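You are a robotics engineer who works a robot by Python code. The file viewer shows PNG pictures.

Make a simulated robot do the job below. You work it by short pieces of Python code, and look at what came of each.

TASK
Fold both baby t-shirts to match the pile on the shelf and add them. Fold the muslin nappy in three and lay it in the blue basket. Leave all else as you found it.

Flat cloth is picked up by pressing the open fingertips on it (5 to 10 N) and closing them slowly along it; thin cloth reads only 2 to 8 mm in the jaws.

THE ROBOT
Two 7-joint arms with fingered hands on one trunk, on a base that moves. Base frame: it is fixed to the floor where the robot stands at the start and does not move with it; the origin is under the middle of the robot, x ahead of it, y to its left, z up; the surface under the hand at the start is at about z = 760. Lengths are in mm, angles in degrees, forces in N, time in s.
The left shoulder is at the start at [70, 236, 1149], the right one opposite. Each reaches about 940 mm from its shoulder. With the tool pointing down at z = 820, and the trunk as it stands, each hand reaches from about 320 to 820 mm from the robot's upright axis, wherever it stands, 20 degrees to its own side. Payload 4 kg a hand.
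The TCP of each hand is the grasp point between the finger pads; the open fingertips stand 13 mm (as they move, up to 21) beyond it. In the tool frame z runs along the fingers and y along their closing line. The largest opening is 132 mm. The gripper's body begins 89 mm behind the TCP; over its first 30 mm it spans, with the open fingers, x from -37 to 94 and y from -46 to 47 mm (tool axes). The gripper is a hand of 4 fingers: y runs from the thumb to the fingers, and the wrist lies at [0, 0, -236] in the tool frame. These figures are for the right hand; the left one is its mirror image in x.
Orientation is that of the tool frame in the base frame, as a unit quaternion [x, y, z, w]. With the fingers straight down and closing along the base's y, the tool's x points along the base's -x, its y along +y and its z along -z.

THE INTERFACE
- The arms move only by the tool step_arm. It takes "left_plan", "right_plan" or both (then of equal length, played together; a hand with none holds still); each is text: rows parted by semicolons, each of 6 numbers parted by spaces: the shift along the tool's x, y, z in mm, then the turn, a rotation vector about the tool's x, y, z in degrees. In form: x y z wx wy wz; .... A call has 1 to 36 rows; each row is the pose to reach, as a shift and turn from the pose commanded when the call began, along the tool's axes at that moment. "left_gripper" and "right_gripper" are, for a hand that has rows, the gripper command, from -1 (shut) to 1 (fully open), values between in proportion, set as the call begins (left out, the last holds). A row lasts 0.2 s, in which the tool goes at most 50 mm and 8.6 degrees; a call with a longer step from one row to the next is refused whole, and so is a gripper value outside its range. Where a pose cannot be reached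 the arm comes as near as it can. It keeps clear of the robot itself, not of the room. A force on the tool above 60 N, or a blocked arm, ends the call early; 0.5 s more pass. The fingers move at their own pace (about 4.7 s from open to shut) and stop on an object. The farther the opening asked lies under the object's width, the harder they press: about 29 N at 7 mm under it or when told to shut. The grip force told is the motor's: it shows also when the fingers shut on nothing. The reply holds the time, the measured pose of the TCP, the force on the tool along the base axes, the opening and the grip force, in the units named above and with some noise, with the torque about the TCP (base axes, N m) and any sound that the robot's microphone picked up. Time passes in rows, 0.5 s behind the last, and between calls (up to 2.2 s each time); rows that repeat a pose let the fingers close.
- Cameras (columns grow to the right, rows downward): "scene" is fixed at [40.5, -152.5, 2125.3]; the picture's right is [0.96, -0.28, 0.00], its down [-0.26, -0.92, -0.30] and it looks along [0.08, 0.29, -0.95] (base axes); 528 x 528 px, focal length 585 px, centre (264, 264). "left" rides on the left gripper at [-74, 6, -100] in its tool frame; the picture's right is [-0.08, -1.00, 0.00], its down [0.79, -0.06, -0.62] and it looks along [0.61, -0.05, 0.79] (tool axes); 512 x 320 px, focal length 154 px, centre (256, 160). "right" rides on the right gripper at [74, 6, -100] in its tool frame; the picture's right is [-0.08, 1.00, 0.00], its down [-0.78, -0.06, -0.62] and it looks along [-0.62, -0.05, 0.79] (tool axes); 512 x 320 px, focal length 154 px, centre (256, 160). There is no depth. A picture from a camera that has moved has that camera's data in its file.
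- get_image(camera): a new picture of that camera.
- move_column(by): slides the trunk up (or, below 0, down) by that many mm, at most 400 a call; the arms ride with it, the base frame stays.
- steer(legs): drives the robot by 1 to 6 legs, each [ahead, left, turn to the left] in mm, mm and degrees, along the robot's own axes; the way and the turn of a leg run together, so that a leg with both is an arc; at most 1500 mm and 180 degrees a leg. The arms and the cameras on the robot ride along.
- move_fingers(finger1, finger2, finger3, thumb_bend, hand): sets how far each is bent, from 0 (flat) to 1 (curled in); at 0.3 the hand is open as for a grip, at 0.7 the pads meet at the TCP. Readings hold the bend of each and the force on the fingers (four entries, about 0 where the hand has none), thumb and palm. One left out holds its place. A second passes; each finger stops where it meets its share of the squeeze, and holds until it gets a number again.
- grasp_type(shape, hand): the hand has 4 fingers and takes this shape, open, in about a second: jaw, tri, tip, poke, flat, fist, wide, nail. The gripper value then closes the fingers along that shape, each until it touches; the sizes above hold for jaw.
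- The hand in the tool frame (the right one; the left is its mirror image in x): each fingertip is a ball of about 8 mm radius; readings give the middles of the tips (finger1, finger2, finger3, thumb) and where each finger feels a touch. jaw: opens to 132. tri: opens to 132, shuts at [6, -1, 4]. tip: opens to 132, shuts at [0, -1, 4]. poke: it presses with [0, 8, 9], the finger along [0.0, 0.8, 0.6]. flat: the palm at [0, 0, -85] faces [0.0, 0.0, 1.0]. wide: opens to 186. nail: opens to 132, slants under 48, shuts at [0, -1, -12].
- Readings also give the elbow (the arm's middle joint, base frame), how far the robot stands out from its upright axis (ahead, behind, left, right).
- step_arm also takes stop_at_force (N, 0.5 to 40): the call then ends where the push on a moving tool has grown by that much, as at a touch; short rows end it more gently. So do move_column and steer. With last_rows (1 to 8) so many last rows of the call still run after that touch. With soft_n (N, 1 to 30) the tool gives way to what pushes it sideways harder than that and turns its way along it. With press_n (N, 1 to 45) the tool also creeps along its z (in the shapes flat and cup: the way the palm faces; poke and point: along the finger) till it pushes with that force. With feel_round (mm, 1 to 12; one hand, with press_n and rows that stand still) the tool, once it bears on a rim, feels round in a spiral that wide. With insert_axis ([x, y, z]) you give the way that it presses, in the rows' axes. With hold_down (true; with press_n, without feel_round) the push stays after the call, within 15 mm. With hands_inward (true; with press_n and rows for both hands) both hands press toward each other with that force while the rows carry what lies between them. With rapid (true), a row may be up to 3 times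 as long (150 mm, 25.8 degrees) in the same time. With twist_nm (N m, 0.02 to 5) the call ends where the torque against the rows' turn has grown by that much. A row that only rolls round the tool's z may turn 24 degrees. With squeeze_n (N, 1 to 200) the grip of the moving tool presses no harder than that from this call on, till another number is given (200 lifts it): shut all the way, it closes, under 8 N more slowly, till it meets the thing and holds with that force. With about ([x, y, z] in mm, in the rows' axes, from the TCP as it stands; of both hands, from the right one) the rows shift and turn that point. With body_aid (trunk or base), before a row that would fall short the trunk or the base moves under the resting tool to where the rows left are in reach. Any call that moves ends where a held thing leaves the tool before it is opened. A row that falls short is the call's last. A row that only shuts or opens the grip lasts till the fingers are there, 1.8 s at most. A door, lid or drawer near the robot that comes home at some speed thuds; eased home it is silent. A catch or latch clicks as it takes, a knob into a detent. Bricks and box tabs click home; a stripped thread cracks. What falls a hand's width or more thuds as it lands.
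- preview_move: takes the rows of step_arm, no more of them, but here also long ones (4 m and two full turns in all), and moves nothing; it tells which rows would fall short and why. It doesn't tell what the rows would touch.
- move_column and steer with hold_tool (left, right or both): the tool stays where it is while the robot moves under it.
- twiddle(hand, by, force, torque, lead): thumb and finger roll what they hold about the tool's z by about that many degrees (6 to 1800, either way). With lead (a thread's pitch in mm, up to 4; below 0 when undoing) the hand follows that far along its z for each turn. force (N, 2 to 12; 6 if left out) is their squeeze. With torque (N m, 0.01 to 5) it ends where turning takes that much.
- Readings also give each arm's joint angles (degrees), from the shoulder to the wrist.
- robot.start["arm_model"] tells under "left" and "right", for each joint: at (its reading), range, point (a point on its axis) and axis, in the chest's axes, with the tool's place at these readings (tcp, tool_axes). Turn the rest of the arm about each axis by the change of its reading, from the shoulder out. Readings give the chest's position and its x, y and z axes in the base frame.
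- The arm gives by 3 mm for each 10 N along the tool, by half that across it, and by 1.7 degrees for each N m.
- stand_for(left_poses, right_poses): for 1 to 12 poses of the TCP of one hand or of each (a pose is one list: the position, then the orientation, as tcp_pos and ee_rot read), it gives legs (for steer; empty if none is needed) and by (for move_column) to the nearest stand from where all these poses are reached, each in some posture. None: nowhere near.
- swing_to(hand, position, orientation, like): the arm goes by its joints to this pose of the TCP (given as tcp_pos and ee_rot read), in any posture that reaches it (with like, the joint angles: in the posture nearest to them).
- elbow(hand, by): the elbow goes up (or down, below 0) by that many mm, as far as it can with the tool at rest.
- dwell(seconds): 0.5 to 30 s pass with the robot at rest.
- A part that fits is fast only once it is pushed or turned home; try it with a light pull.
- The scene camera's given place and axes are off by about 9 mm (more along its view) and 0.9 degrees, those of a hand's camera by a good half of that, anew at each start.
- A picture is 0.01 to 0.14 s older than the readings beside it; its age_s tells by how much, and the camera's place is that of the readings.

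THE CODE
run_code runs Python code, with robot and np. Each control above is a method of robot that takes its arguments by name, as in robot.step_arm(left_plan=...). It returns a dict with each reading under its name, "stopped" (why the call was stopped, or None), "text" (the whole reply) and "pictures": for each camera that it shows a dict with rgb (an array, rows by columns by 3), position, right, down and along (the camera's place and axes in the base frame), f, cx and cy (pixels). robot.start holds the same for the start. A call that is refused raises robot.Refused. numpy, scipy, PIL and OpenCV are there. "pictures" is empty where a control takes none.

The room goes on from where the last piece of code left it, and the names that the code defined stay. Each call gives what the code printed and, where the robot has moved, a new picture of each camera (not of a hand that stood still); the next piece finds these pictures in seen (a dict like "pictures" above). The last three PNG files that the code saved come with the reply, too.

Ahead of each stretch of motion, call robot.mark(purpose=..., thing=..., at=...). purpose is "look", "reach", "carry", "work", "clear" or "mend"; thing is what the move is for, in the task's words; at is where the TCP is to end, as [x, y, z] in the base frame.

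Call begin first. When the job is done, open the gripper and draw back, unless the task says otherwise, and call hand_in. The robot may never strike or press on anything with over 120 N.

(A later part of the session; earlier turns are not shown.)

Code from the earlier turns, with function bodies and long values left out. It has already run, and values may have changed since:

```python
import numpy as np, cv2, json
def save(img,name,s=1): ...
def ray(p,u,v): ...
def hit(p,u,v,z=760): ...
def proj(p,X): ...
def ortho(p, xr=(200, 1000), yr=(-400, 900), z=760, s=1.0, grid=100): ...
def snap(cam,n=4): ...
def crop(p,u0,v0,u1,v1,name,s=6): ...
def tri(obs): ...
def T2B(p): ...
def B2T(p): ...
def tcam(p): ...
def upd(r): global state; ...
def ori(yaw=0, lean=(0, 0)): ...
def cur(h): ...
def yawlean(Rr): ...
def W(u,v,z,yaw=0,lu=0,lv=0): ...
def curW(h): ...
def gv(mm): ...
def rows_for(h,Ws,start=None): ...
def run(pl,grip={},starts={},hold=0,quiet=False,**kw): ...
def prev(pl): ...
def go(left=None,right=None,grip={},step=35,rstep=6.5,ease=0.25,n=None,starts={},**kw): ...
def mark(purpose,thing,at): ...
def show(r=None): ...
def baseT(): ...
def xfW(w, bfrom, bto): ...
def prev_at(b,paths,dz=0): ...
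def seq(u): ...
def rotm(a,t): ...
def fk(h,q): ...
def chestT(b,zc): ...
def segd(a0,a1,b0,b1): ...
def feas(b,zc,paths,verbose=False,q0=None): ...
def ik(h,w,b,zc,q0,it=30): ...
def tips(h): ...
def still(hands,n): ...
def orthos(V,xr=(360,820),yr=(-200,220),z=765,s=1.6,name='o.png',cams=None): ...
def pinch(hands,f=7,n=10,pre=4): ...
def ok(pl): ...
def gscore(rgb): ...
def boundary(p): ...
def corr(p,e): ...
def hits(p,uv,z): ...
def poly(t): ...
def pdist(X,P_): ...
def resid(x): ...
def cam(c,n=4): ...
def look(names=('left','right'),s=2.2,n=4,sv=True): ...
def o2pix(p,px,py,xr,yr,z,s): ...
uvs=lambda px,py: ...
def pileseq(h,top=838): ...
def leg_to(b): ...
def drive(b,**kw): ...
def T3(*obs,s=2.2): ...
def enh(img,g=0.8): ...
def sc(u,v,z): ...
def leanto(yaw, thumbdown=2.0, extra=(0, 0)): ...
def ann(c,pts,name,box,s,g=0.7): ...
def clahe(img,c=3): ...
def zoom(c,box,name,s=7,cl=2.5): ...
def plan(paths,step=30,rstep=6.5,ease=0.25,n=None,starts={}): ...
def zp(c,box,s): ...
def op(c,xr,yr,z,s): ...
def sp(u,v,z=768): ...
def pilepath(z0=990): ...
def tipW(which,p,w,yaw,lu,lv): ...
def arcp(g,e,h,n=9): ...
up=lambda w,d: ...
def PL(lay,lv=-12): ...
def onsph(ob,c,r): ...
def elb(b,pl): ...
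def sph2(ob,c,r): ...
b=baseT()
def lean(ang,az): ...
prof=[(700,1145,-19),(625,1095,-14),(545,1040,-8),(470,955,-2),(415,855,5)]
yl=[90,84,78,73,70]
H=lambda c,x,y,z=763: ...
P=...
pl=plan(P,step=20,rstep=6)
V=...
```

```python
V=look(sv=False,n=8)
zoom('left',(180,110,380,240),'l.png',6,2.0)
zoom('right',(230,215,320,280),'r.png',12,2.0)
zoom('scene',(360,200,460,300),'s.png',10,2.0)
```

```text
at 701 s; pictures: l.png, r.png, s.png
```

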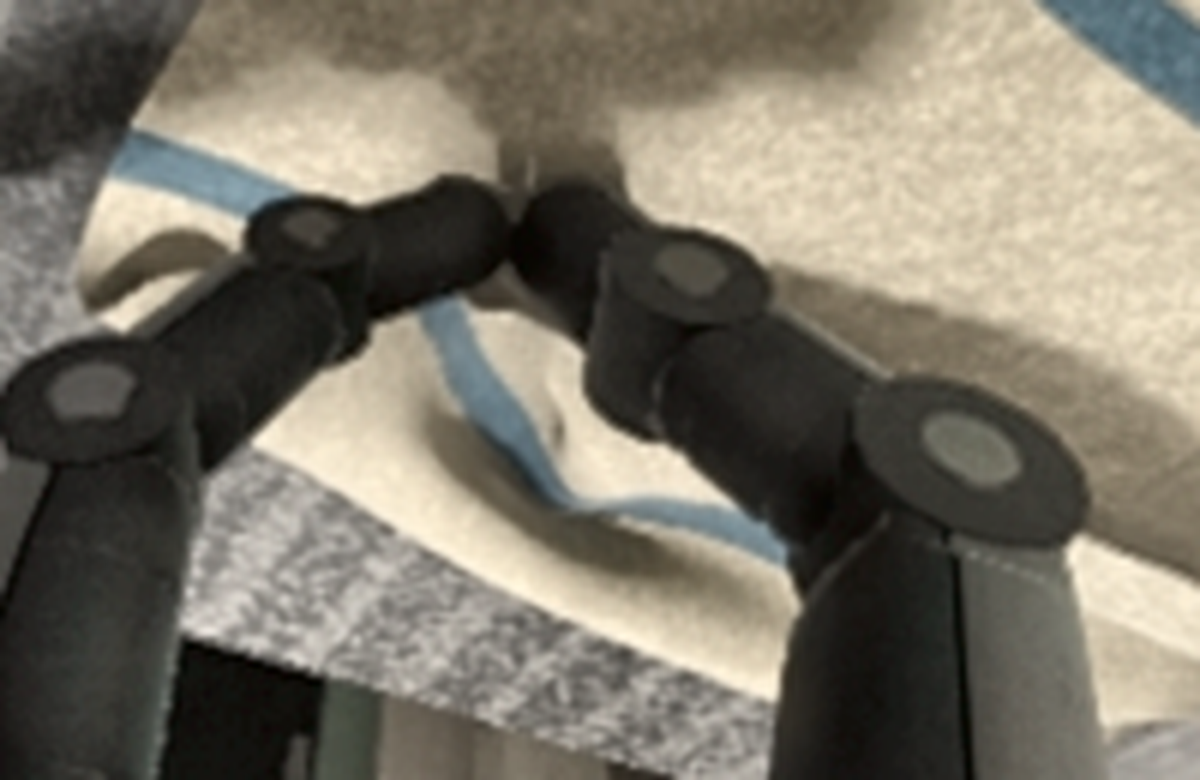

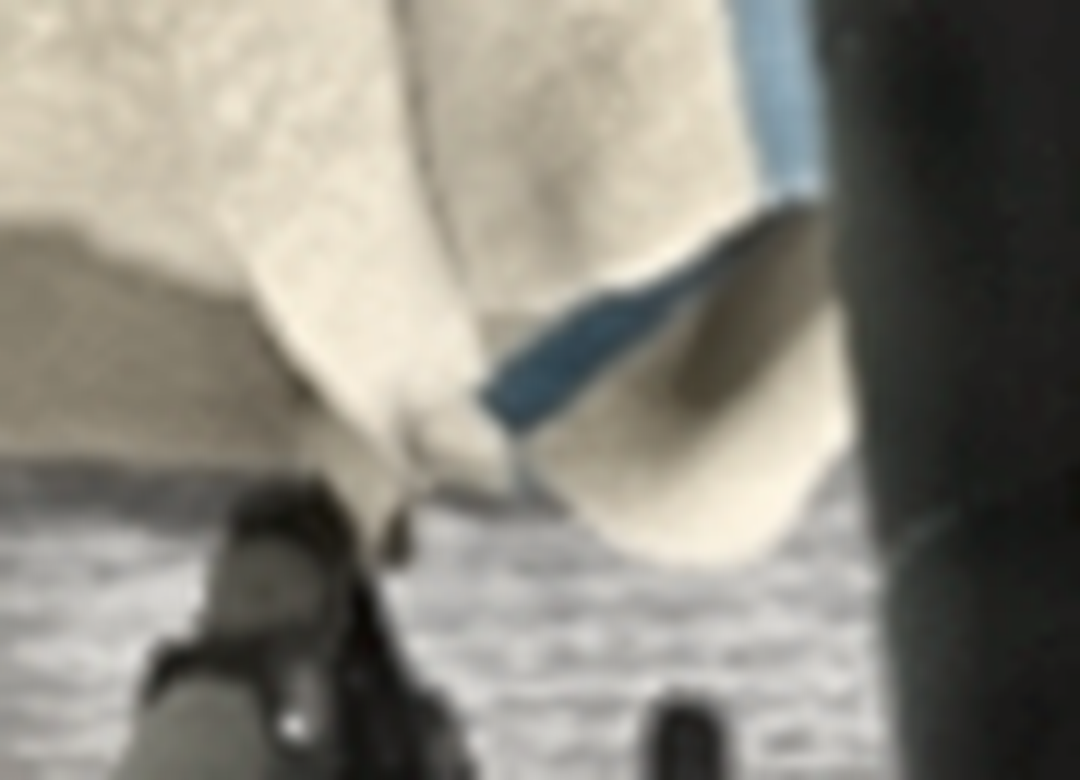

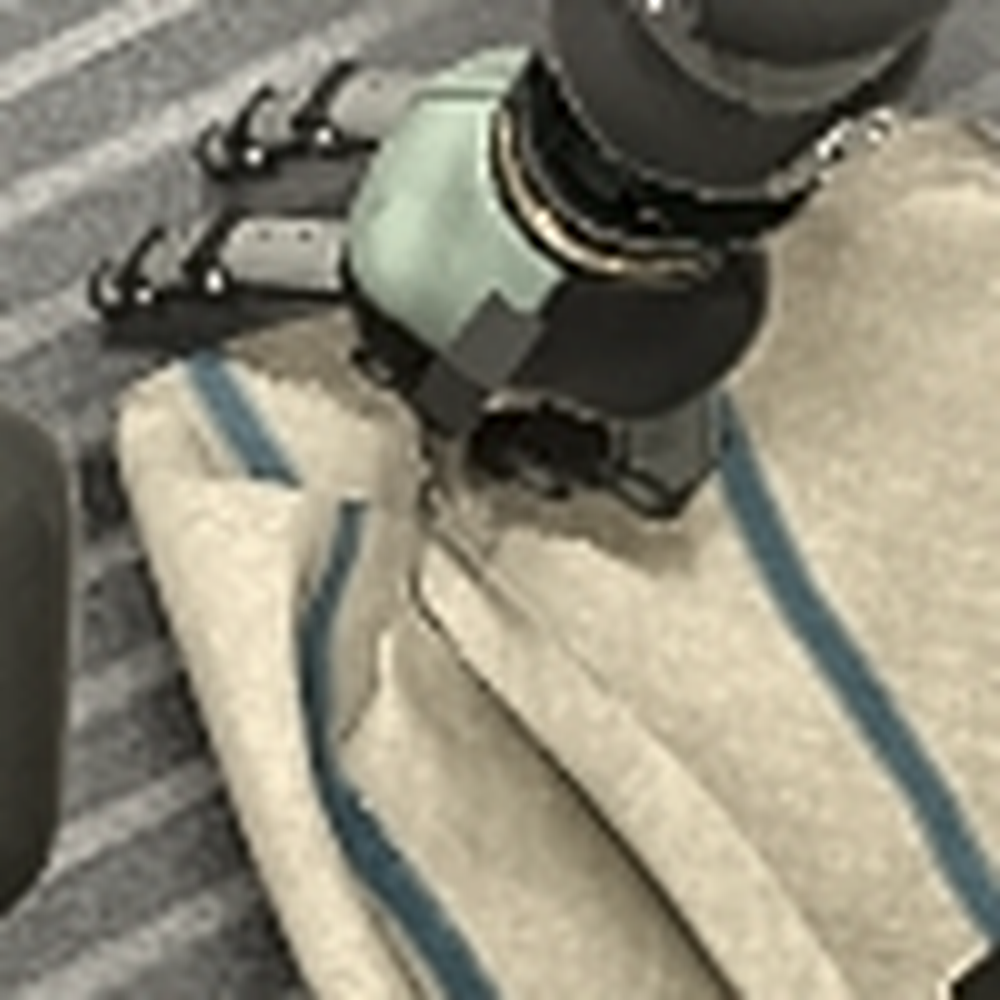

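```python
def lw(u,v,z,y,l=10,lu=0): return W(u,v,z,y,l*np.sin(np.radians(y))+lu,-l*np.cos(np.radians(y)))
P={'left':[lw(505,112,842,70,5),lw(460,112,862,125,10),lw(432,114,862,185,10,5),lw(420,118,852,238,6,10)],
   'right':[W(510,-124,818,90,1,0),W(488,-122,838,90,2,-1),W(470,-121,845,90,3,-2),W(462,-121,846,90,3,-2)]}
pl=plan(P,step=20,rstep=7.8,ease=0.12)
print(np.linalg.norm(pl['left'][:,:3]-pl['right'][:,:3],axis=1).round())
print(len(pl['left']),feas(b,1148.5,pl),ok(pl),elb(b,pl))
if ok(pl):
    mark('mend','muslin nappy',pl['left'][-1])
    run(pl)
    V=look(['left','right'])
    zoom('scene',(330,190,528,390),'s.png',5,2.0)
```

```text
[241. 241. 240. 239. 238. 238. 237. 237. 237. 237. 237. 237. 237. 237. 237. 237. 237. 237. 237. 237. 238. 238. 239. 239. 240. 240. 241. 241. 242. 242. 243.
 243.]
['left hand would fall short: row 26, 27, 28, 29, 30, 31, 32 (row 26: joint 3, 4, 7 at its end (1 is at the shoulder); short by 1.0 mm and 56.0 degrees; another posture of the arm reaches the last pose; with body_aid the robot looks for a place from which the rows are in reach)']
32 (np.float64(0.0), 6, 230) False {'left': (np.float64(343.0), np.float64(435.0), array([ 432.,  399., 1272.]), 6), 'right': (np.float64(-386.0), np.float64(-368.0), array([ 441., -386., 1283.]), 14)}
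['left hand would fall short: row 26, 27, 28, 29, 30, 31, 32 (row 26: joint 3, 4, 7 at its end (1 is at the shoulder); short by 1.0 mm and 56.0 degrees; another posture of the arm reaches the last pose; with body_aid the robot looks for a place from which the rows are in reach)']
at 701 s; pictures: scene
```

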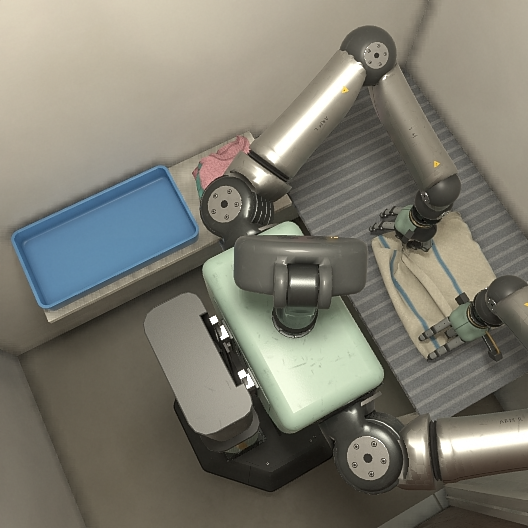

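```python
p1={h:p[:18] for h,p in pl.items()}; p2={h:p[18:] for h,p in pl.items()}
if ok(p1):
    mark('mend','muslin nappy',pl['left'][-1])
    run(p1)
    if ok(p2): run(p2)
    V=look(['left','right'])
    zoom('scene',(330,190,528,390),'s.png',5,2.0)
```

```text
t 705.0 stopped None base [84.6, 13.7, 12.5]
  left [447.  112.8 861.5 146.9   6.9   8.2] F [-0.8 -0.9  0.5] w 5.9 gf 29.0 elb [ 428.  425. 1257.] j [ 114.   38. -114.  133.  -63.   15.   61.]
  right [ 480.7 -121.4  841.    90.     3.    -1.3] F [ 0.3 -0.3 -0.3] w 0.0 gf 29.7 elb [ 445. -378. 1286.] j [ 119.   28. -123.  128.  -59.   12.    5.]
["left joints allow a turn about the tool's z of: [230.0, -110.0]", "right joints allow a turn about the tool's z of: [170.0, -180.0]"]
t 708.3 stopped None base [84.6, 13.8, 12.5]
  left [420.4 118.2 852.4 238.    4.7   2.8] F [-0.2 -0.3 -0.1] w 5.9 gf 28.9 elb [ 442.  405. 1253.] j [ 112.   34. -111.  138.  -68.   10.  160.]
  right [ 461.6 -121.6  846.6   90.1    2.9   -1.8] F [ 0.5 -0.2  0. ] w 0.0 gf 29.3 elb [ 440. -384. 1289.] j [ 120.   30. -122.  132.  -59.   11.    8.]
["left joints allow a turn about the tool's z of: [330.0, -10.0]", "right joints allow a turn about the tool's z of: [160.0, -180.0]"]
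at 709 s; pictures: scene, right, left, left.png, right.png, s.png
```

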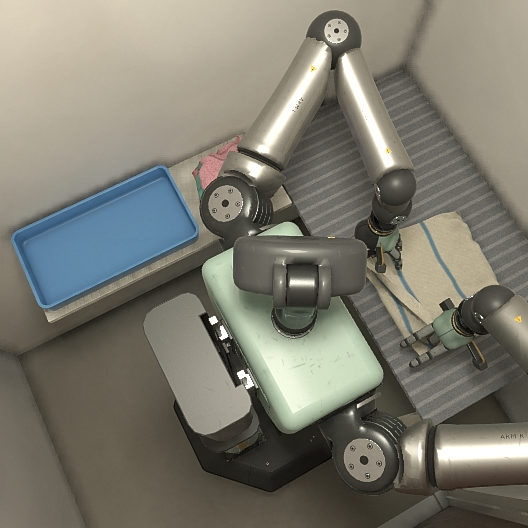

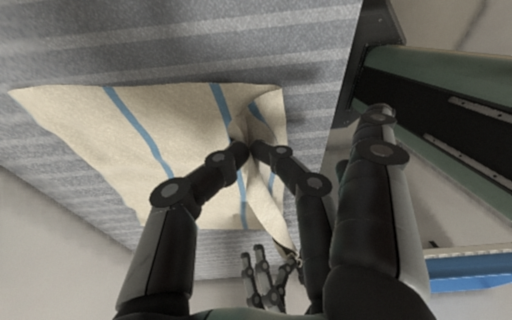

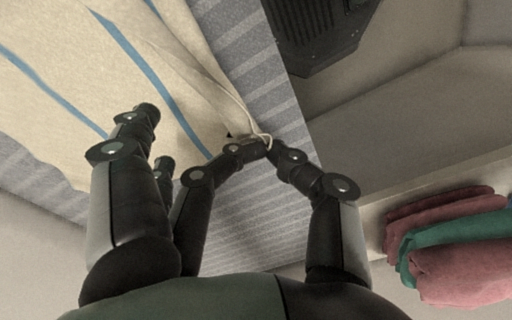

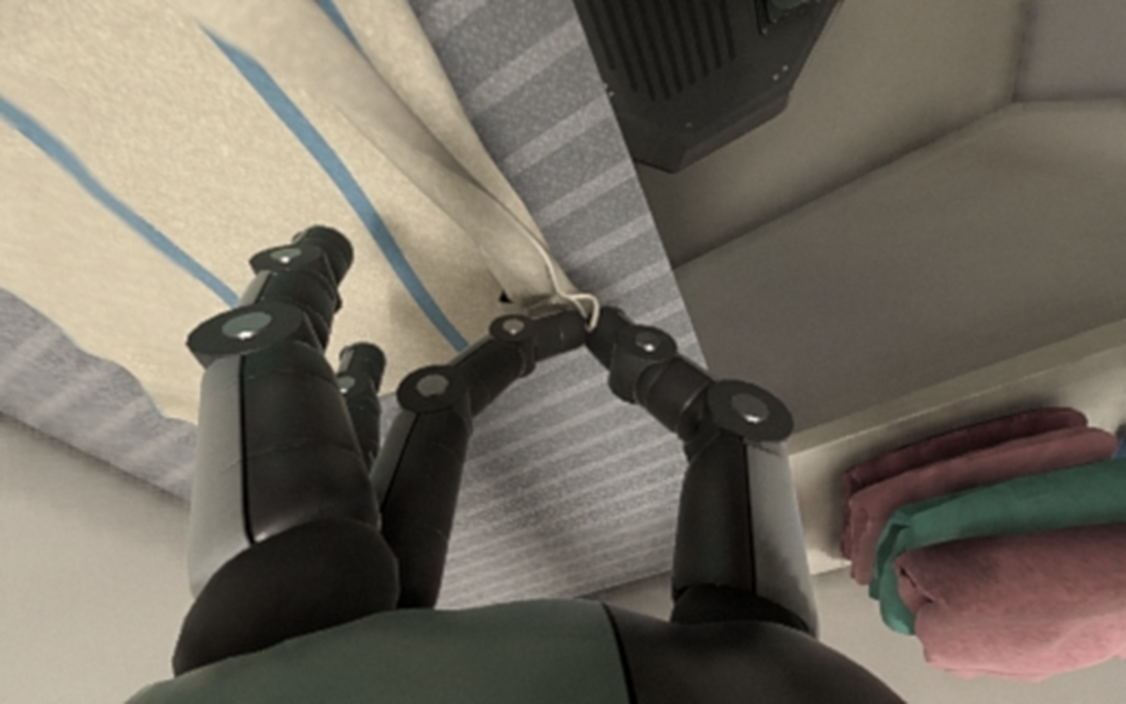

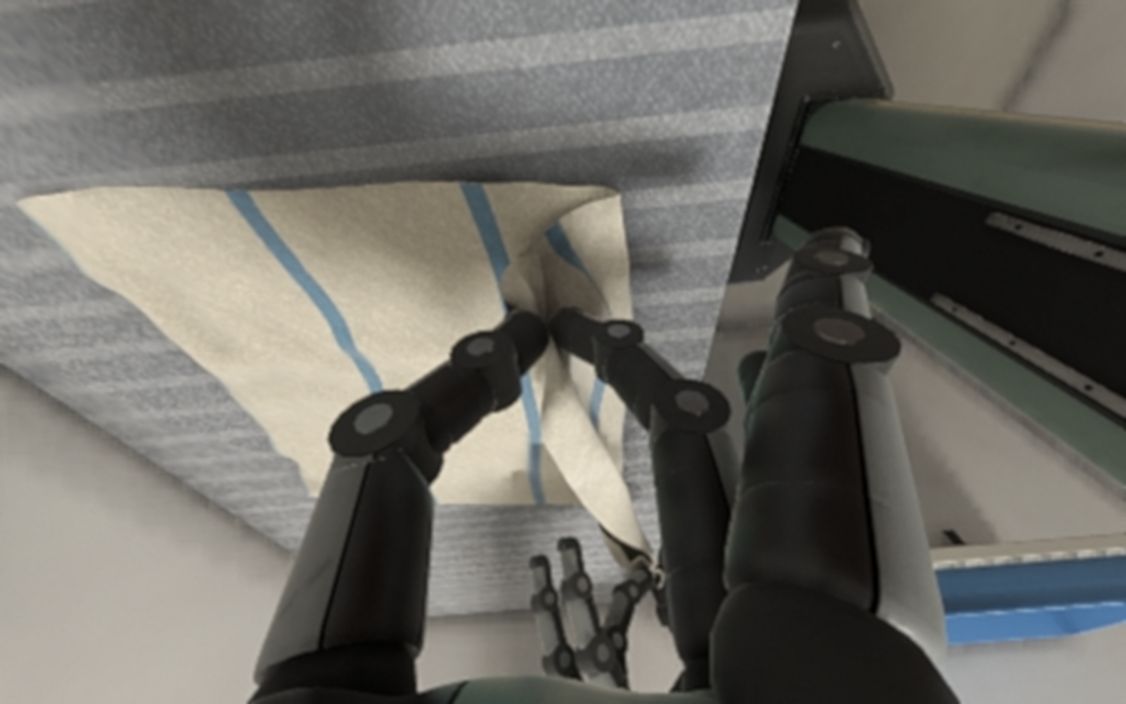

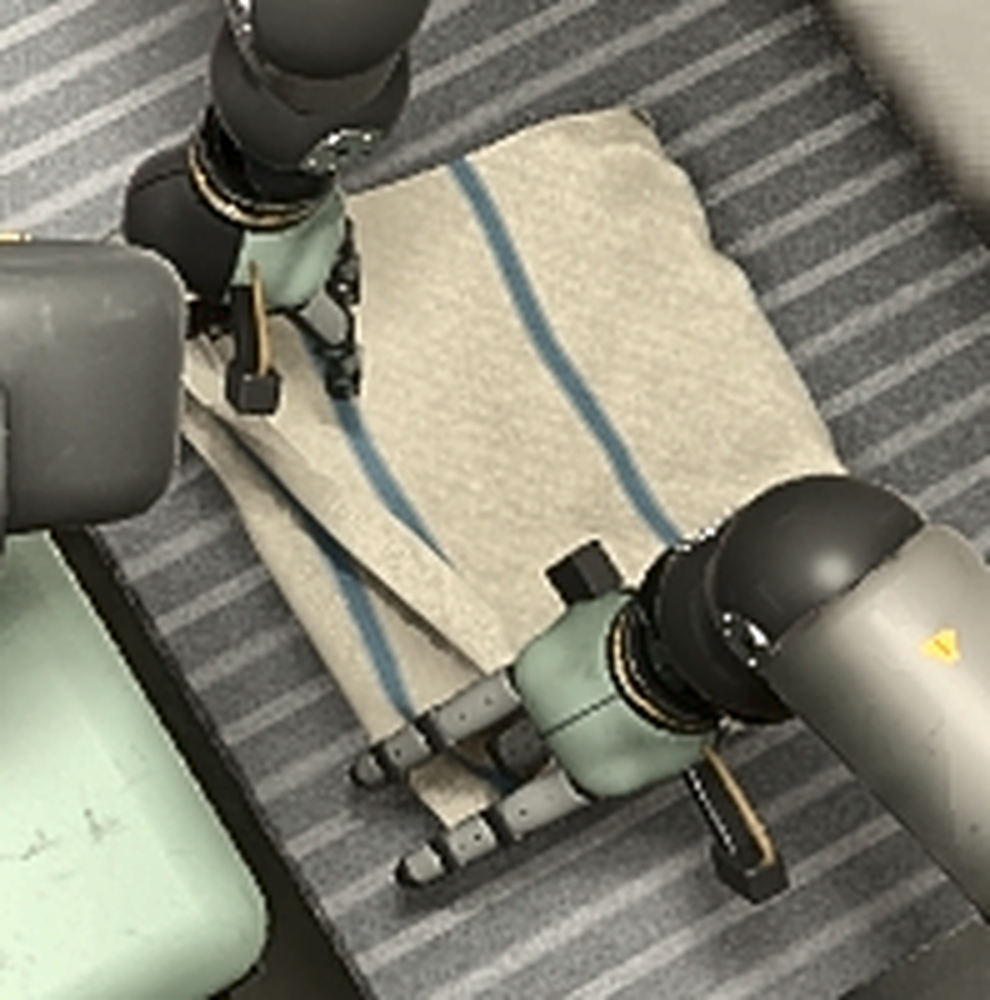

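```python
V=look(sv=False,n=10)
zoom('left',(150,20,310,190),'l.png',7,2.5)
zoom('right',(235,170,320,290),'r.png',9,2.5)
orthos(V,(380,620),(-200,220),766,2,'o.png',cams=['left','scene'])
```

```text
at 713 s; pictures: l.png, r.png, o.png
```

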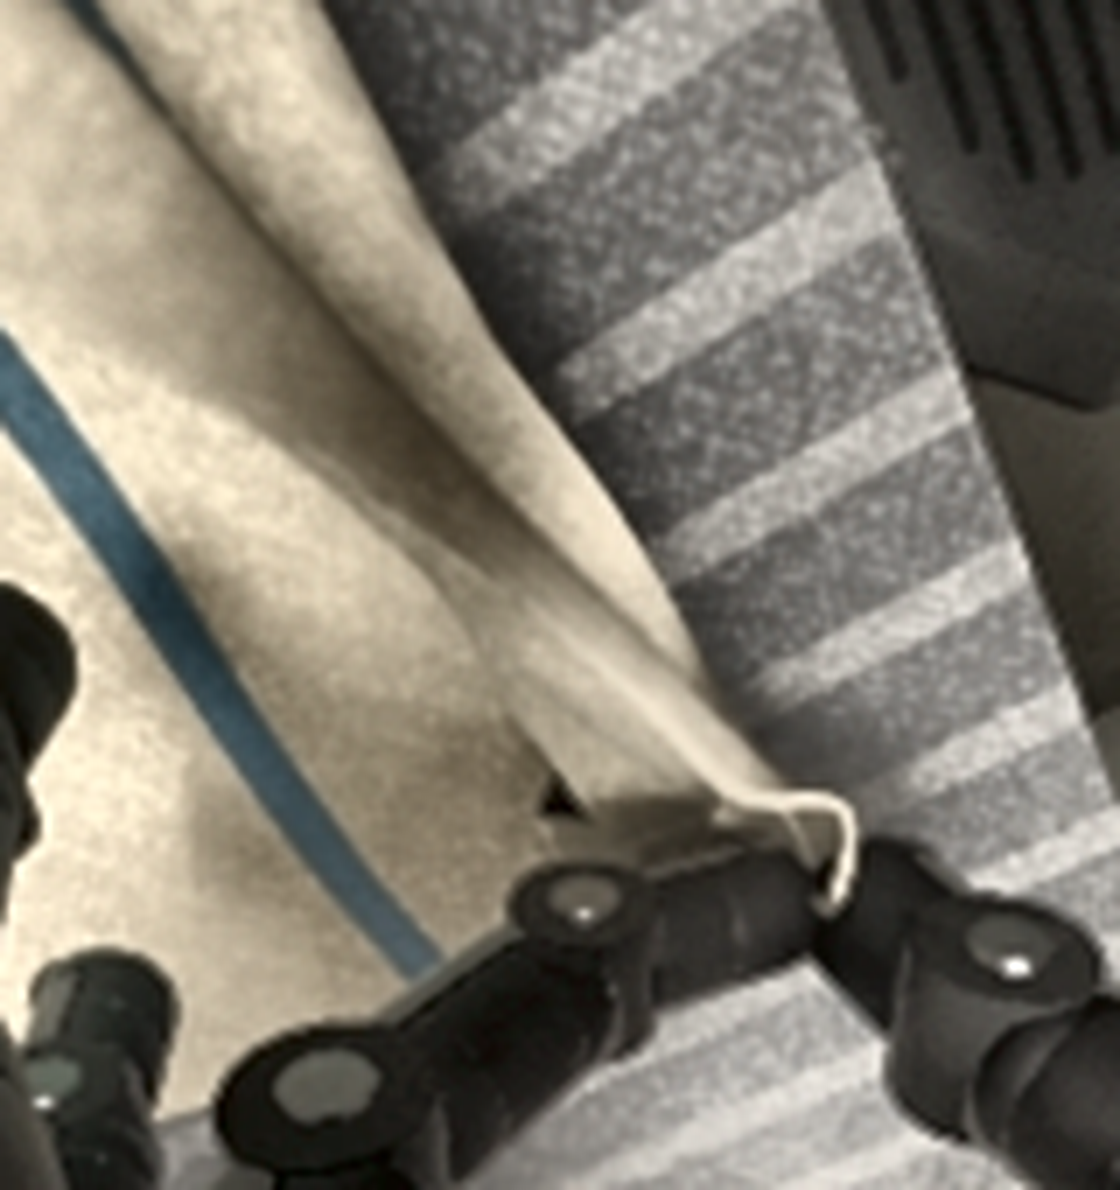

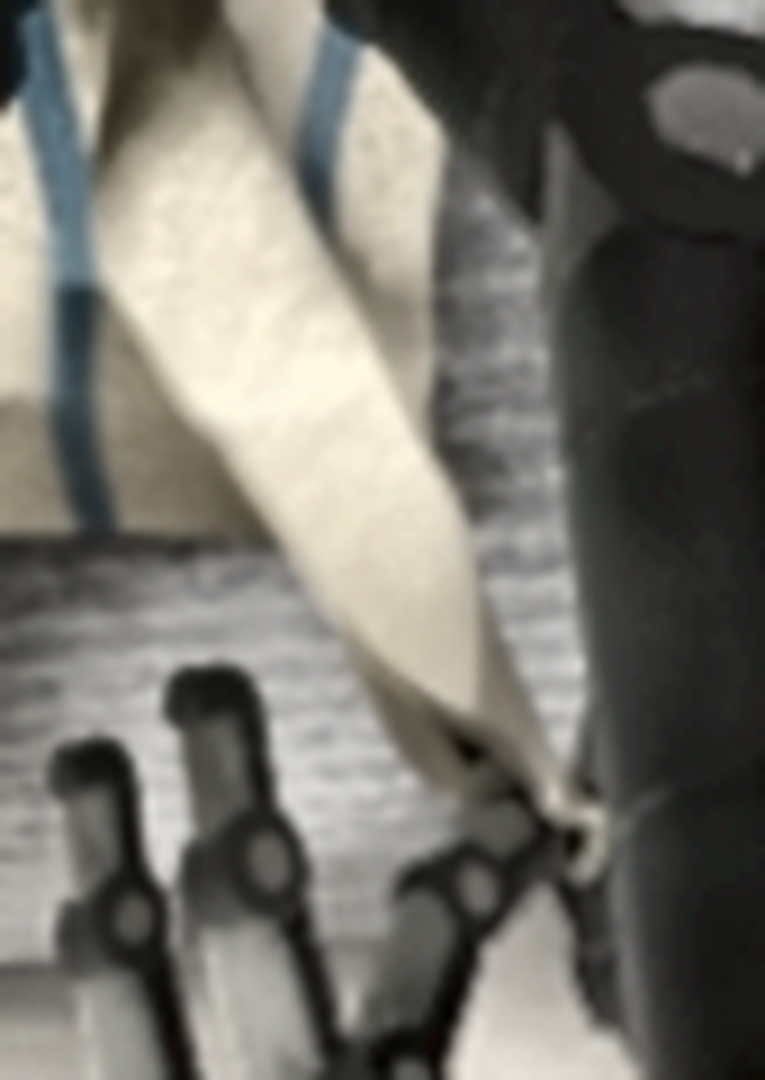

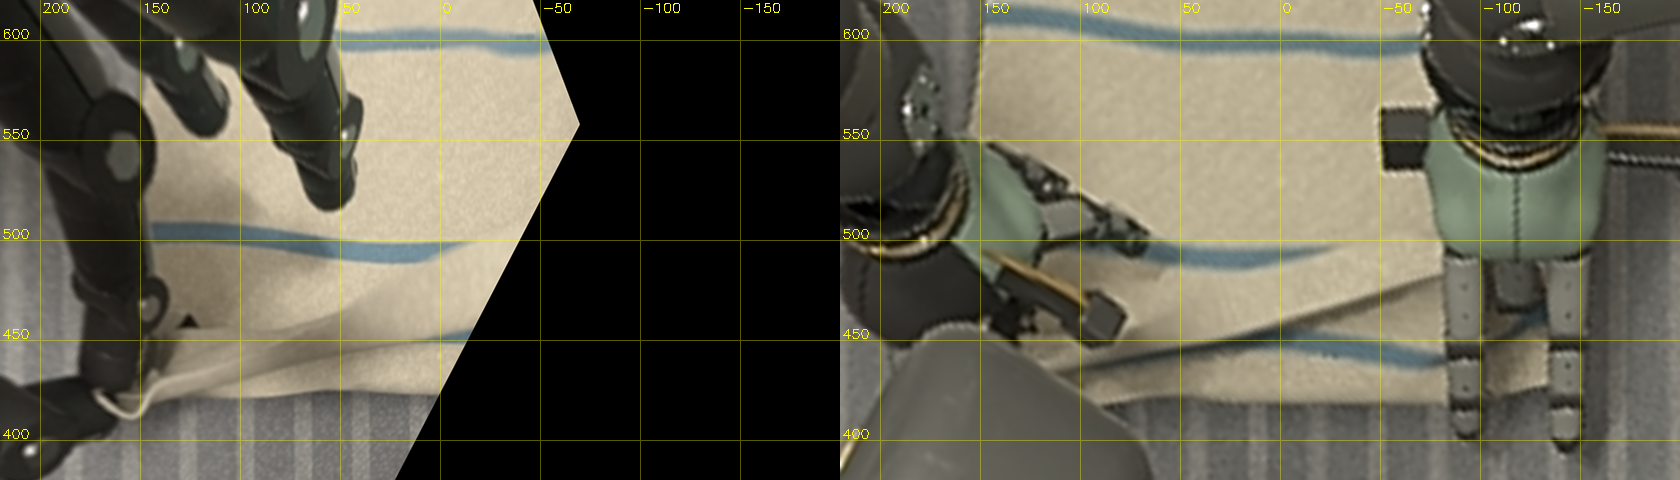

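```python
P={'left':[W(470,122,852,240,2,2),W(520,126,818,242,-3,2)],
   'right':[W(490,-123,834,90,2,-1),W(512,-126,808,90,1,0)]}
pl=plan(P,step=20,rstep=6)
if ok(pl):
    mark('work','muslin nappy',pl['left'][-1])
    run(pl)
    V=look(['left','right'])
    orthos(V,(380,620),(-200,220),768,2,'o.png',cams=['left','scene'])
```

```text
t 715.7 stopped None base [84.6, 13.7, 12.5]
  left [520.  125.8 817.2 242.   -2.8   2.1] F [-0.6 -0.5  0.1] w 5.8 gf 28.3 elb [ 452.  397. 1233.] j [ 108.   32. -116.  124.  -66.    1.  151.]
  right [ 512.5 -125.4  807.8   90.1    1.1   -0.4] F [0.5 0.6 0. ] w 0.0 gf 28.9 elb [ 459. -366. 1267.] j [ 115.   26. -126.  122.  -58.    8.    1.]
["left joints allow a turn about the tool's z of: [330.0, -20.0]", "right joints allow a turn about the tool's z of: [170.0, -180.0]"]
at 716 s; pictures: scene, right, left, left.png, right.png, o.png
```

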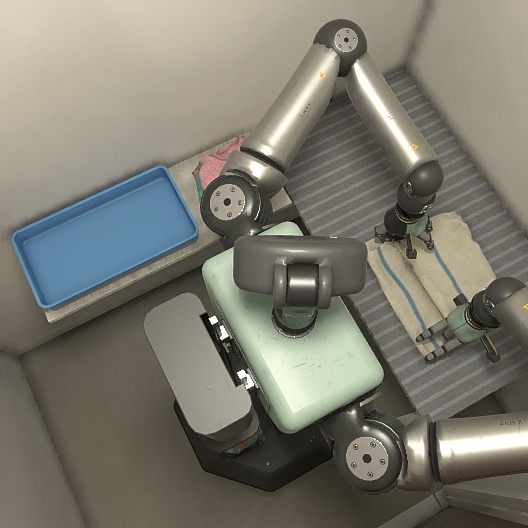

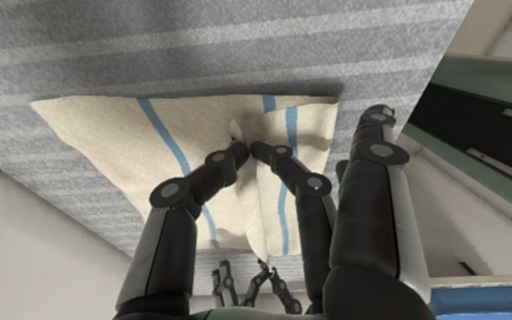

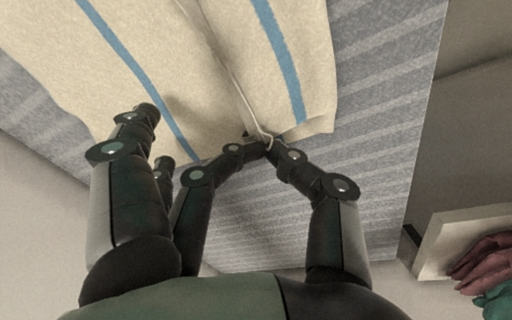

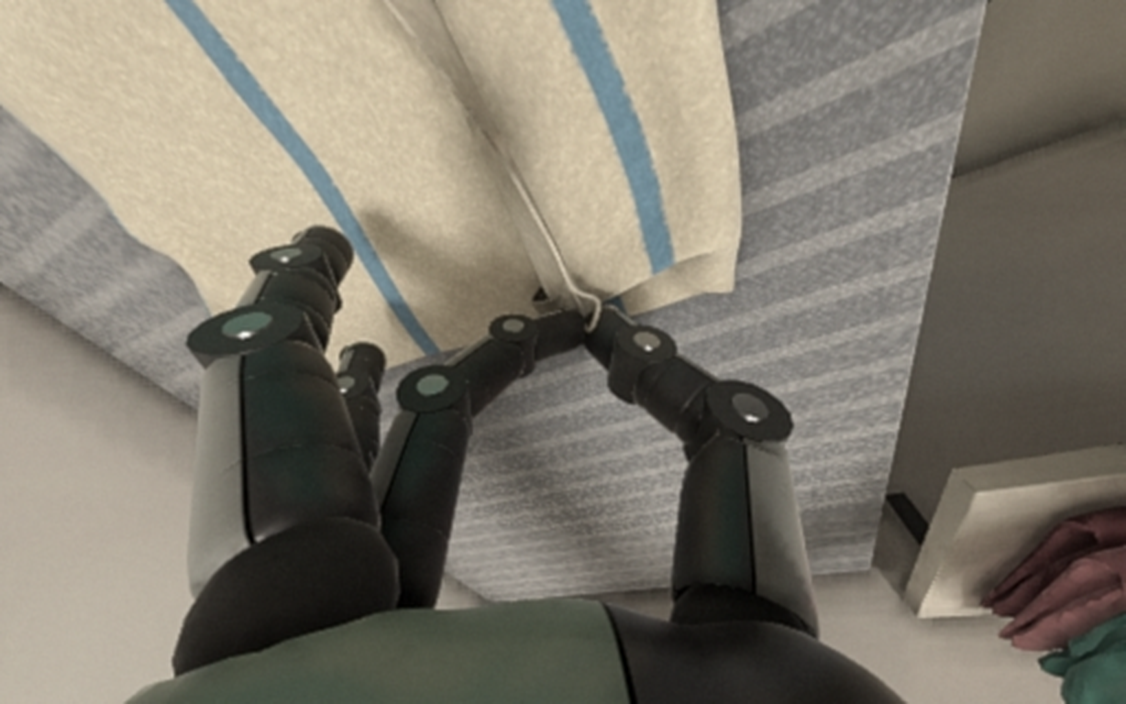

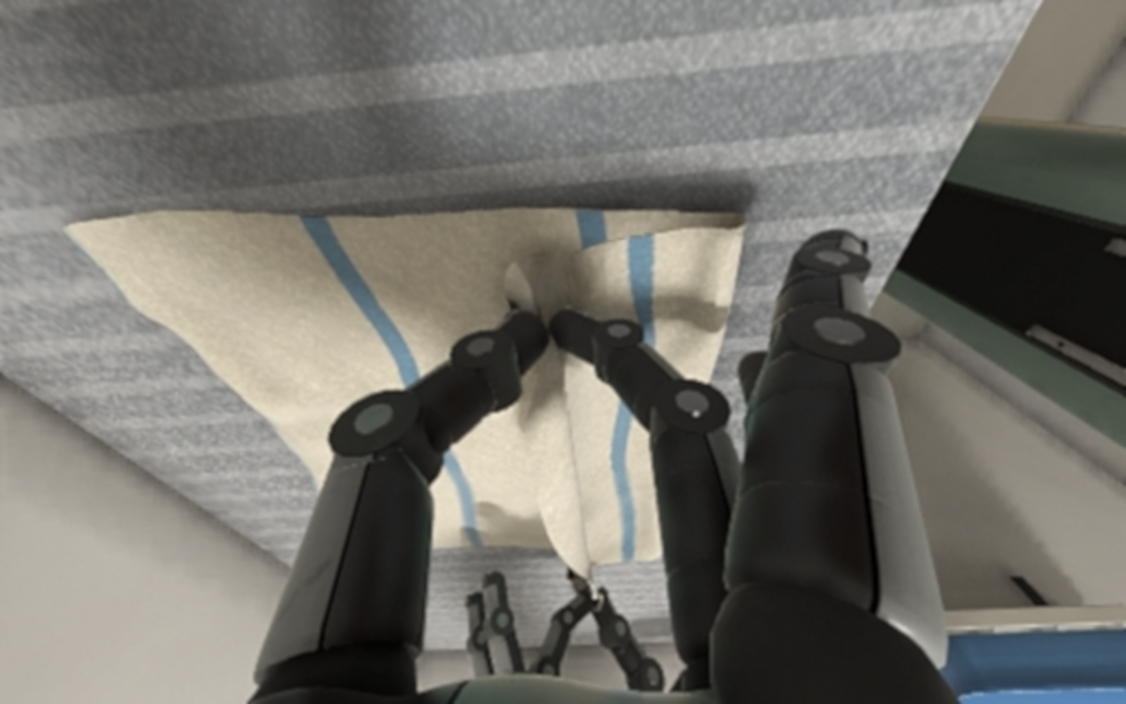

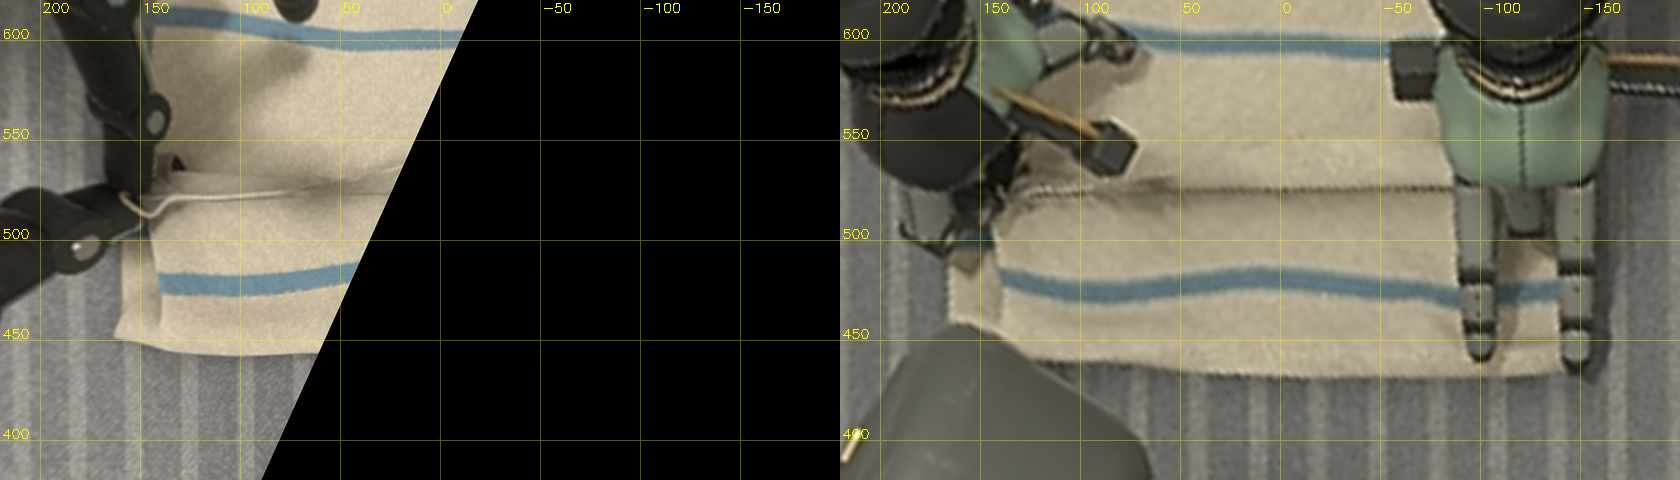

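```python
P={'left':[W(534,130,789,244,-3,2)],'right':[W(523,-126,787,90,2,0)]}
pl=plan(P,step=12)
mark('work','muslin nappy',pl['left'][-1])
run(pl,quiet=True)
P={'left':[W(560,133,786,244,-3,2),W(592,134,790,243,-3,2),W(625,132,830,228,-2,2)],
   'right':[W(548,-129,784,90,2,0),W(580,-131,788,90,2,0),W(615,-133,828,90,1,0)]}
pl=plan(P,step=16,rstep=6)
pl={h:np.vstack([[curW(h)]*3,p]) for h,p in pl.items()}
if ok(pl):
    mark('clear','muslin nappy',pl['left'][-1])
    run(pl,grip={'left':26,'right':26})
    V=look(['left','right'])
    orthos(V,(400,740),(-200,220),768,2,'o.png',cams=['left','right'])
```

```text
t 720.6 stopped None base [84.6, 13.8, 12.5]
  left [625.3 132.1 829.8 228.1  -1.8   1.7] F [-0.2 -0.5 -0.3] w 26.9 gf 0.0 elb [ 465.  367. 1240.] j [ 109.   27. -118.  101.  -66.   12.  121.]
  right [ 614.9 -133.   827.9   90.     1.     0.4] F [ 0.7 -0.4 -0.1] w 25.8 gf 0.1 elb [ 468. -348. 1262.] j [ 113.   23. -125.  101.  -62.   17.  -14.]
["left joints allow a turn about the tool's z of: [300.0, -50.0]", "right joints allow a turn about the tool's z of: [190.0, -160.0]"]
at 721 s; pictures: scene, right, left, left.png, right.png, o.png
```

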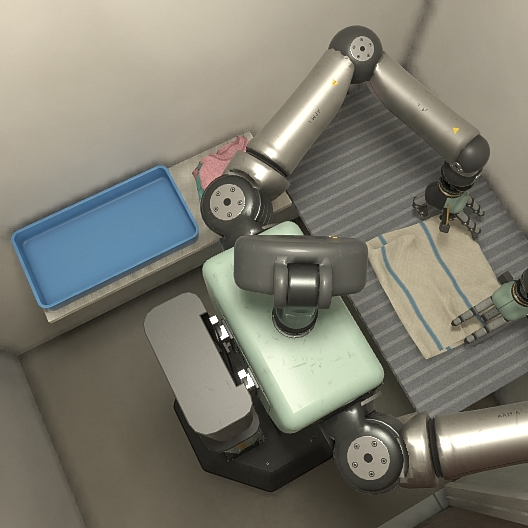

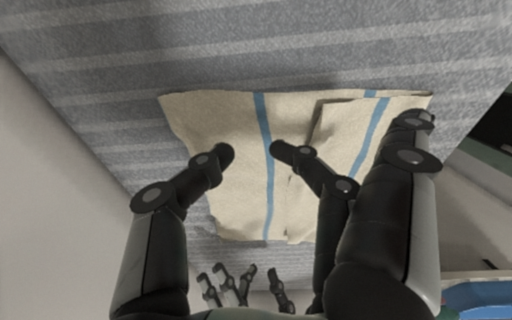

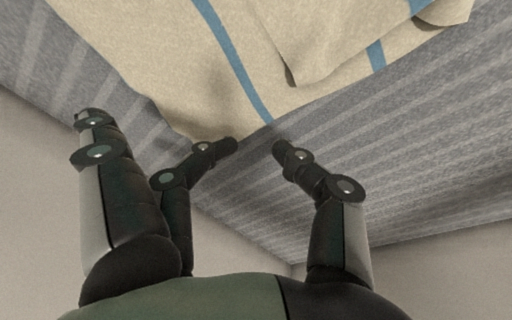

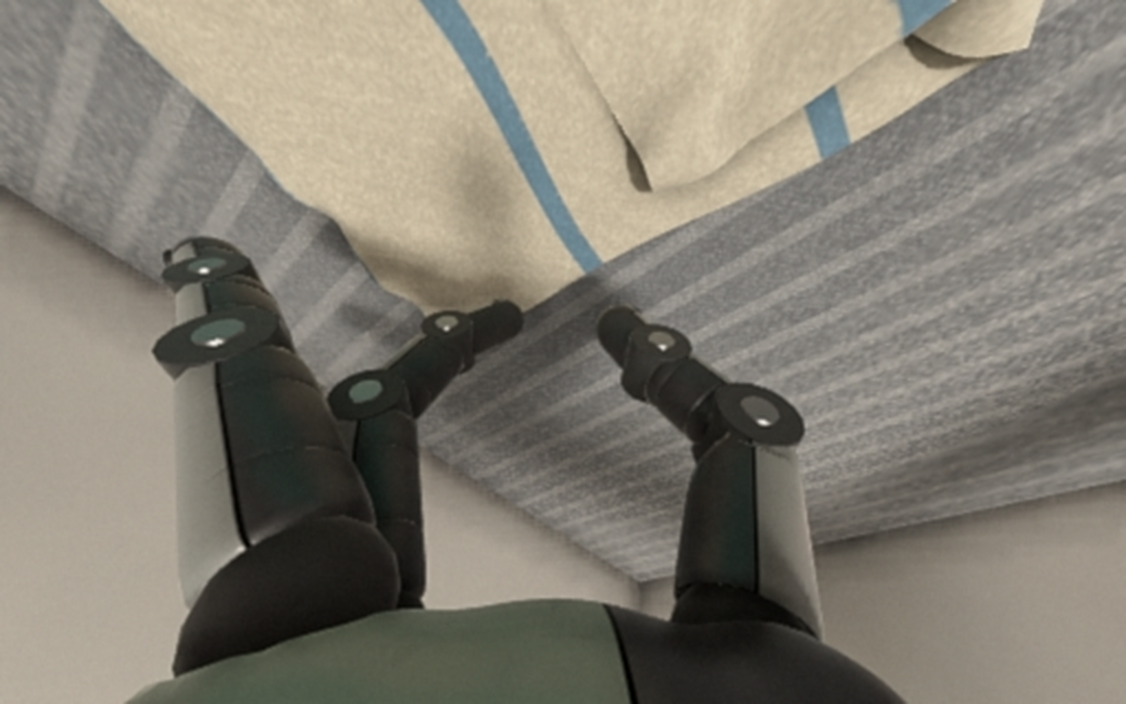

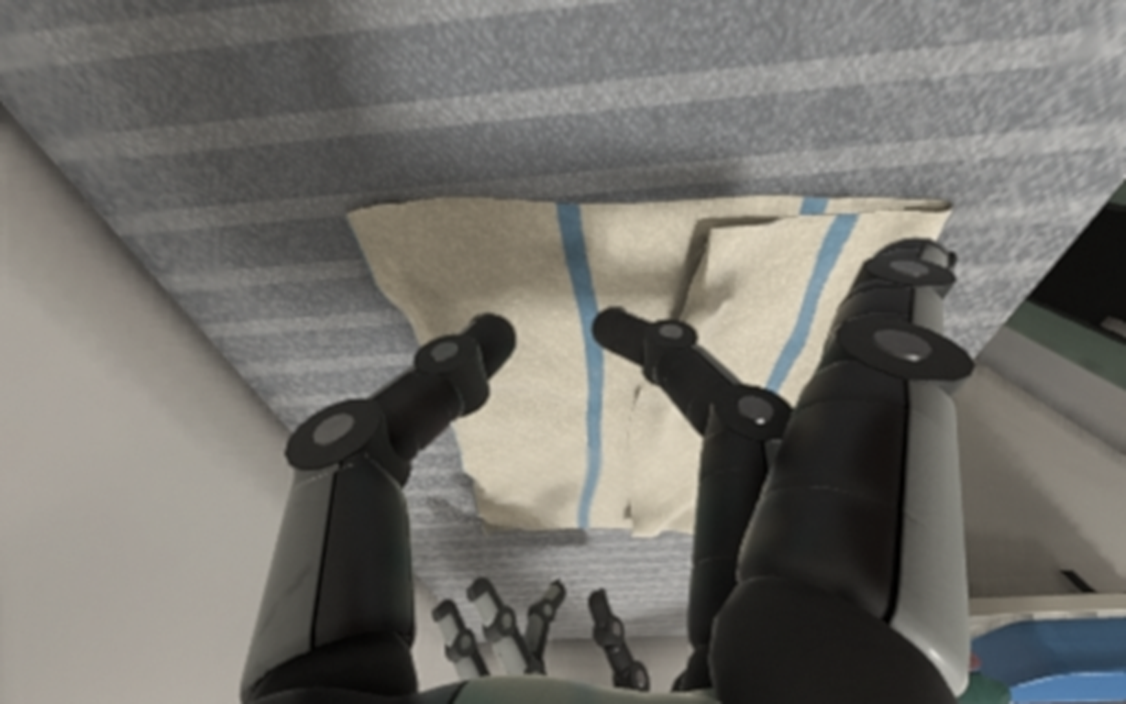

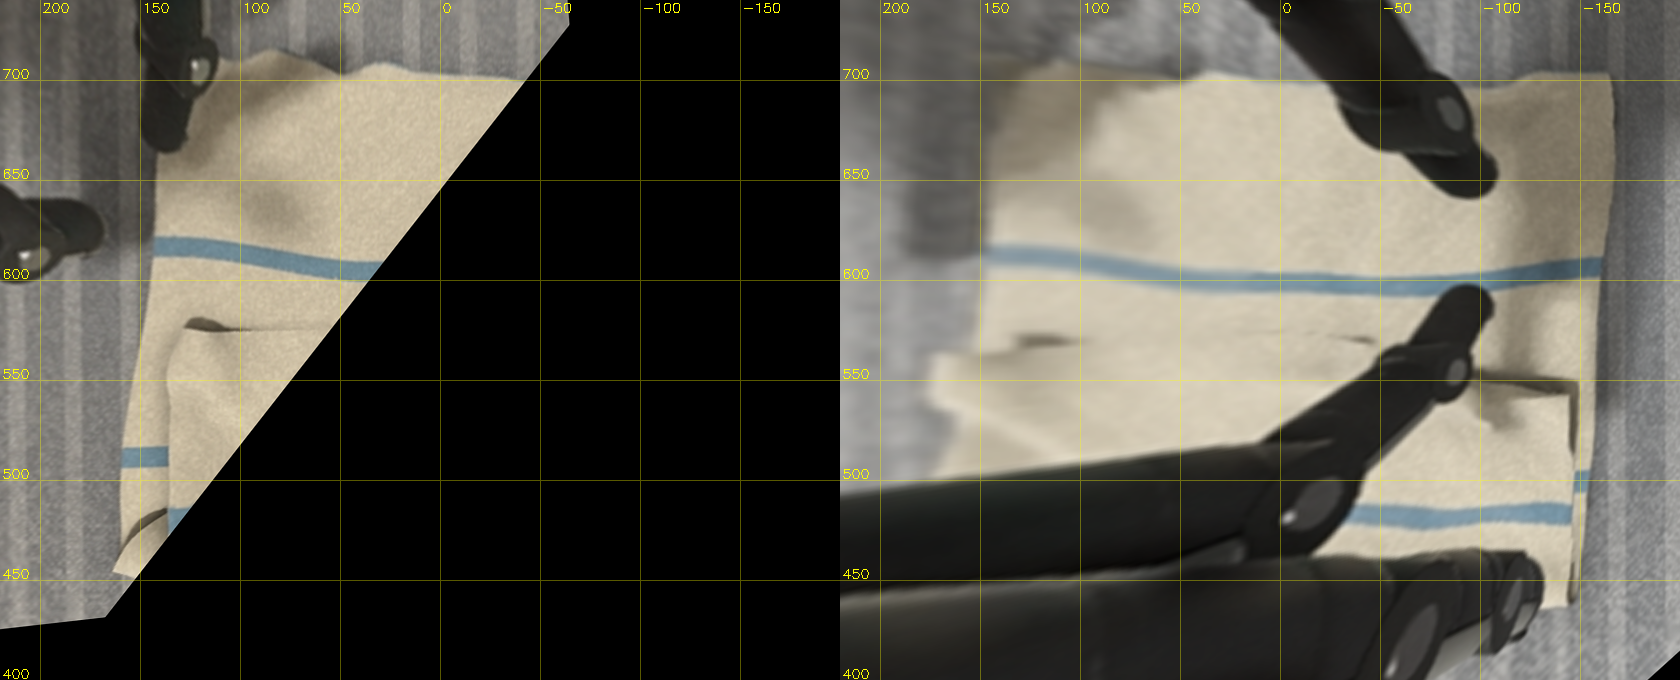

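```python
V=look(sv=False,n=10)
orthos(V,(400,740),(-200,200),766,2.6,'o.png',cams=['scene'])
zoom('right',(140,70,450,260),'r.png',4,2.0)
zoom('left',(100,0,490,170),'l.png',3.3,2.0)
H=lambda c,x,y,z=763: hit(V[c],x/2.2,y/2.2,z).round()
print('C',H('right',348,213),H('right',440,198),H('right',385,290),H('right',570,203))
print('D',H('left',428,312),H('left',380,285),H('left',330,218),H('left',525,308),H('right',485,522),H('right',583,527))
```

```text
C [ 705. -164.  763.] [ 662. -166.  763.] [ 704. -125.  763.] [ 606. -160.  763.]
D [711. 110. 763.] [719.  82. 763.] [707.  46. 763.] [663. 141. 763.] [710. 134. 763.] [613. 156. 763.]
at 721 s; pictures: o.png, r.png, l.png
```

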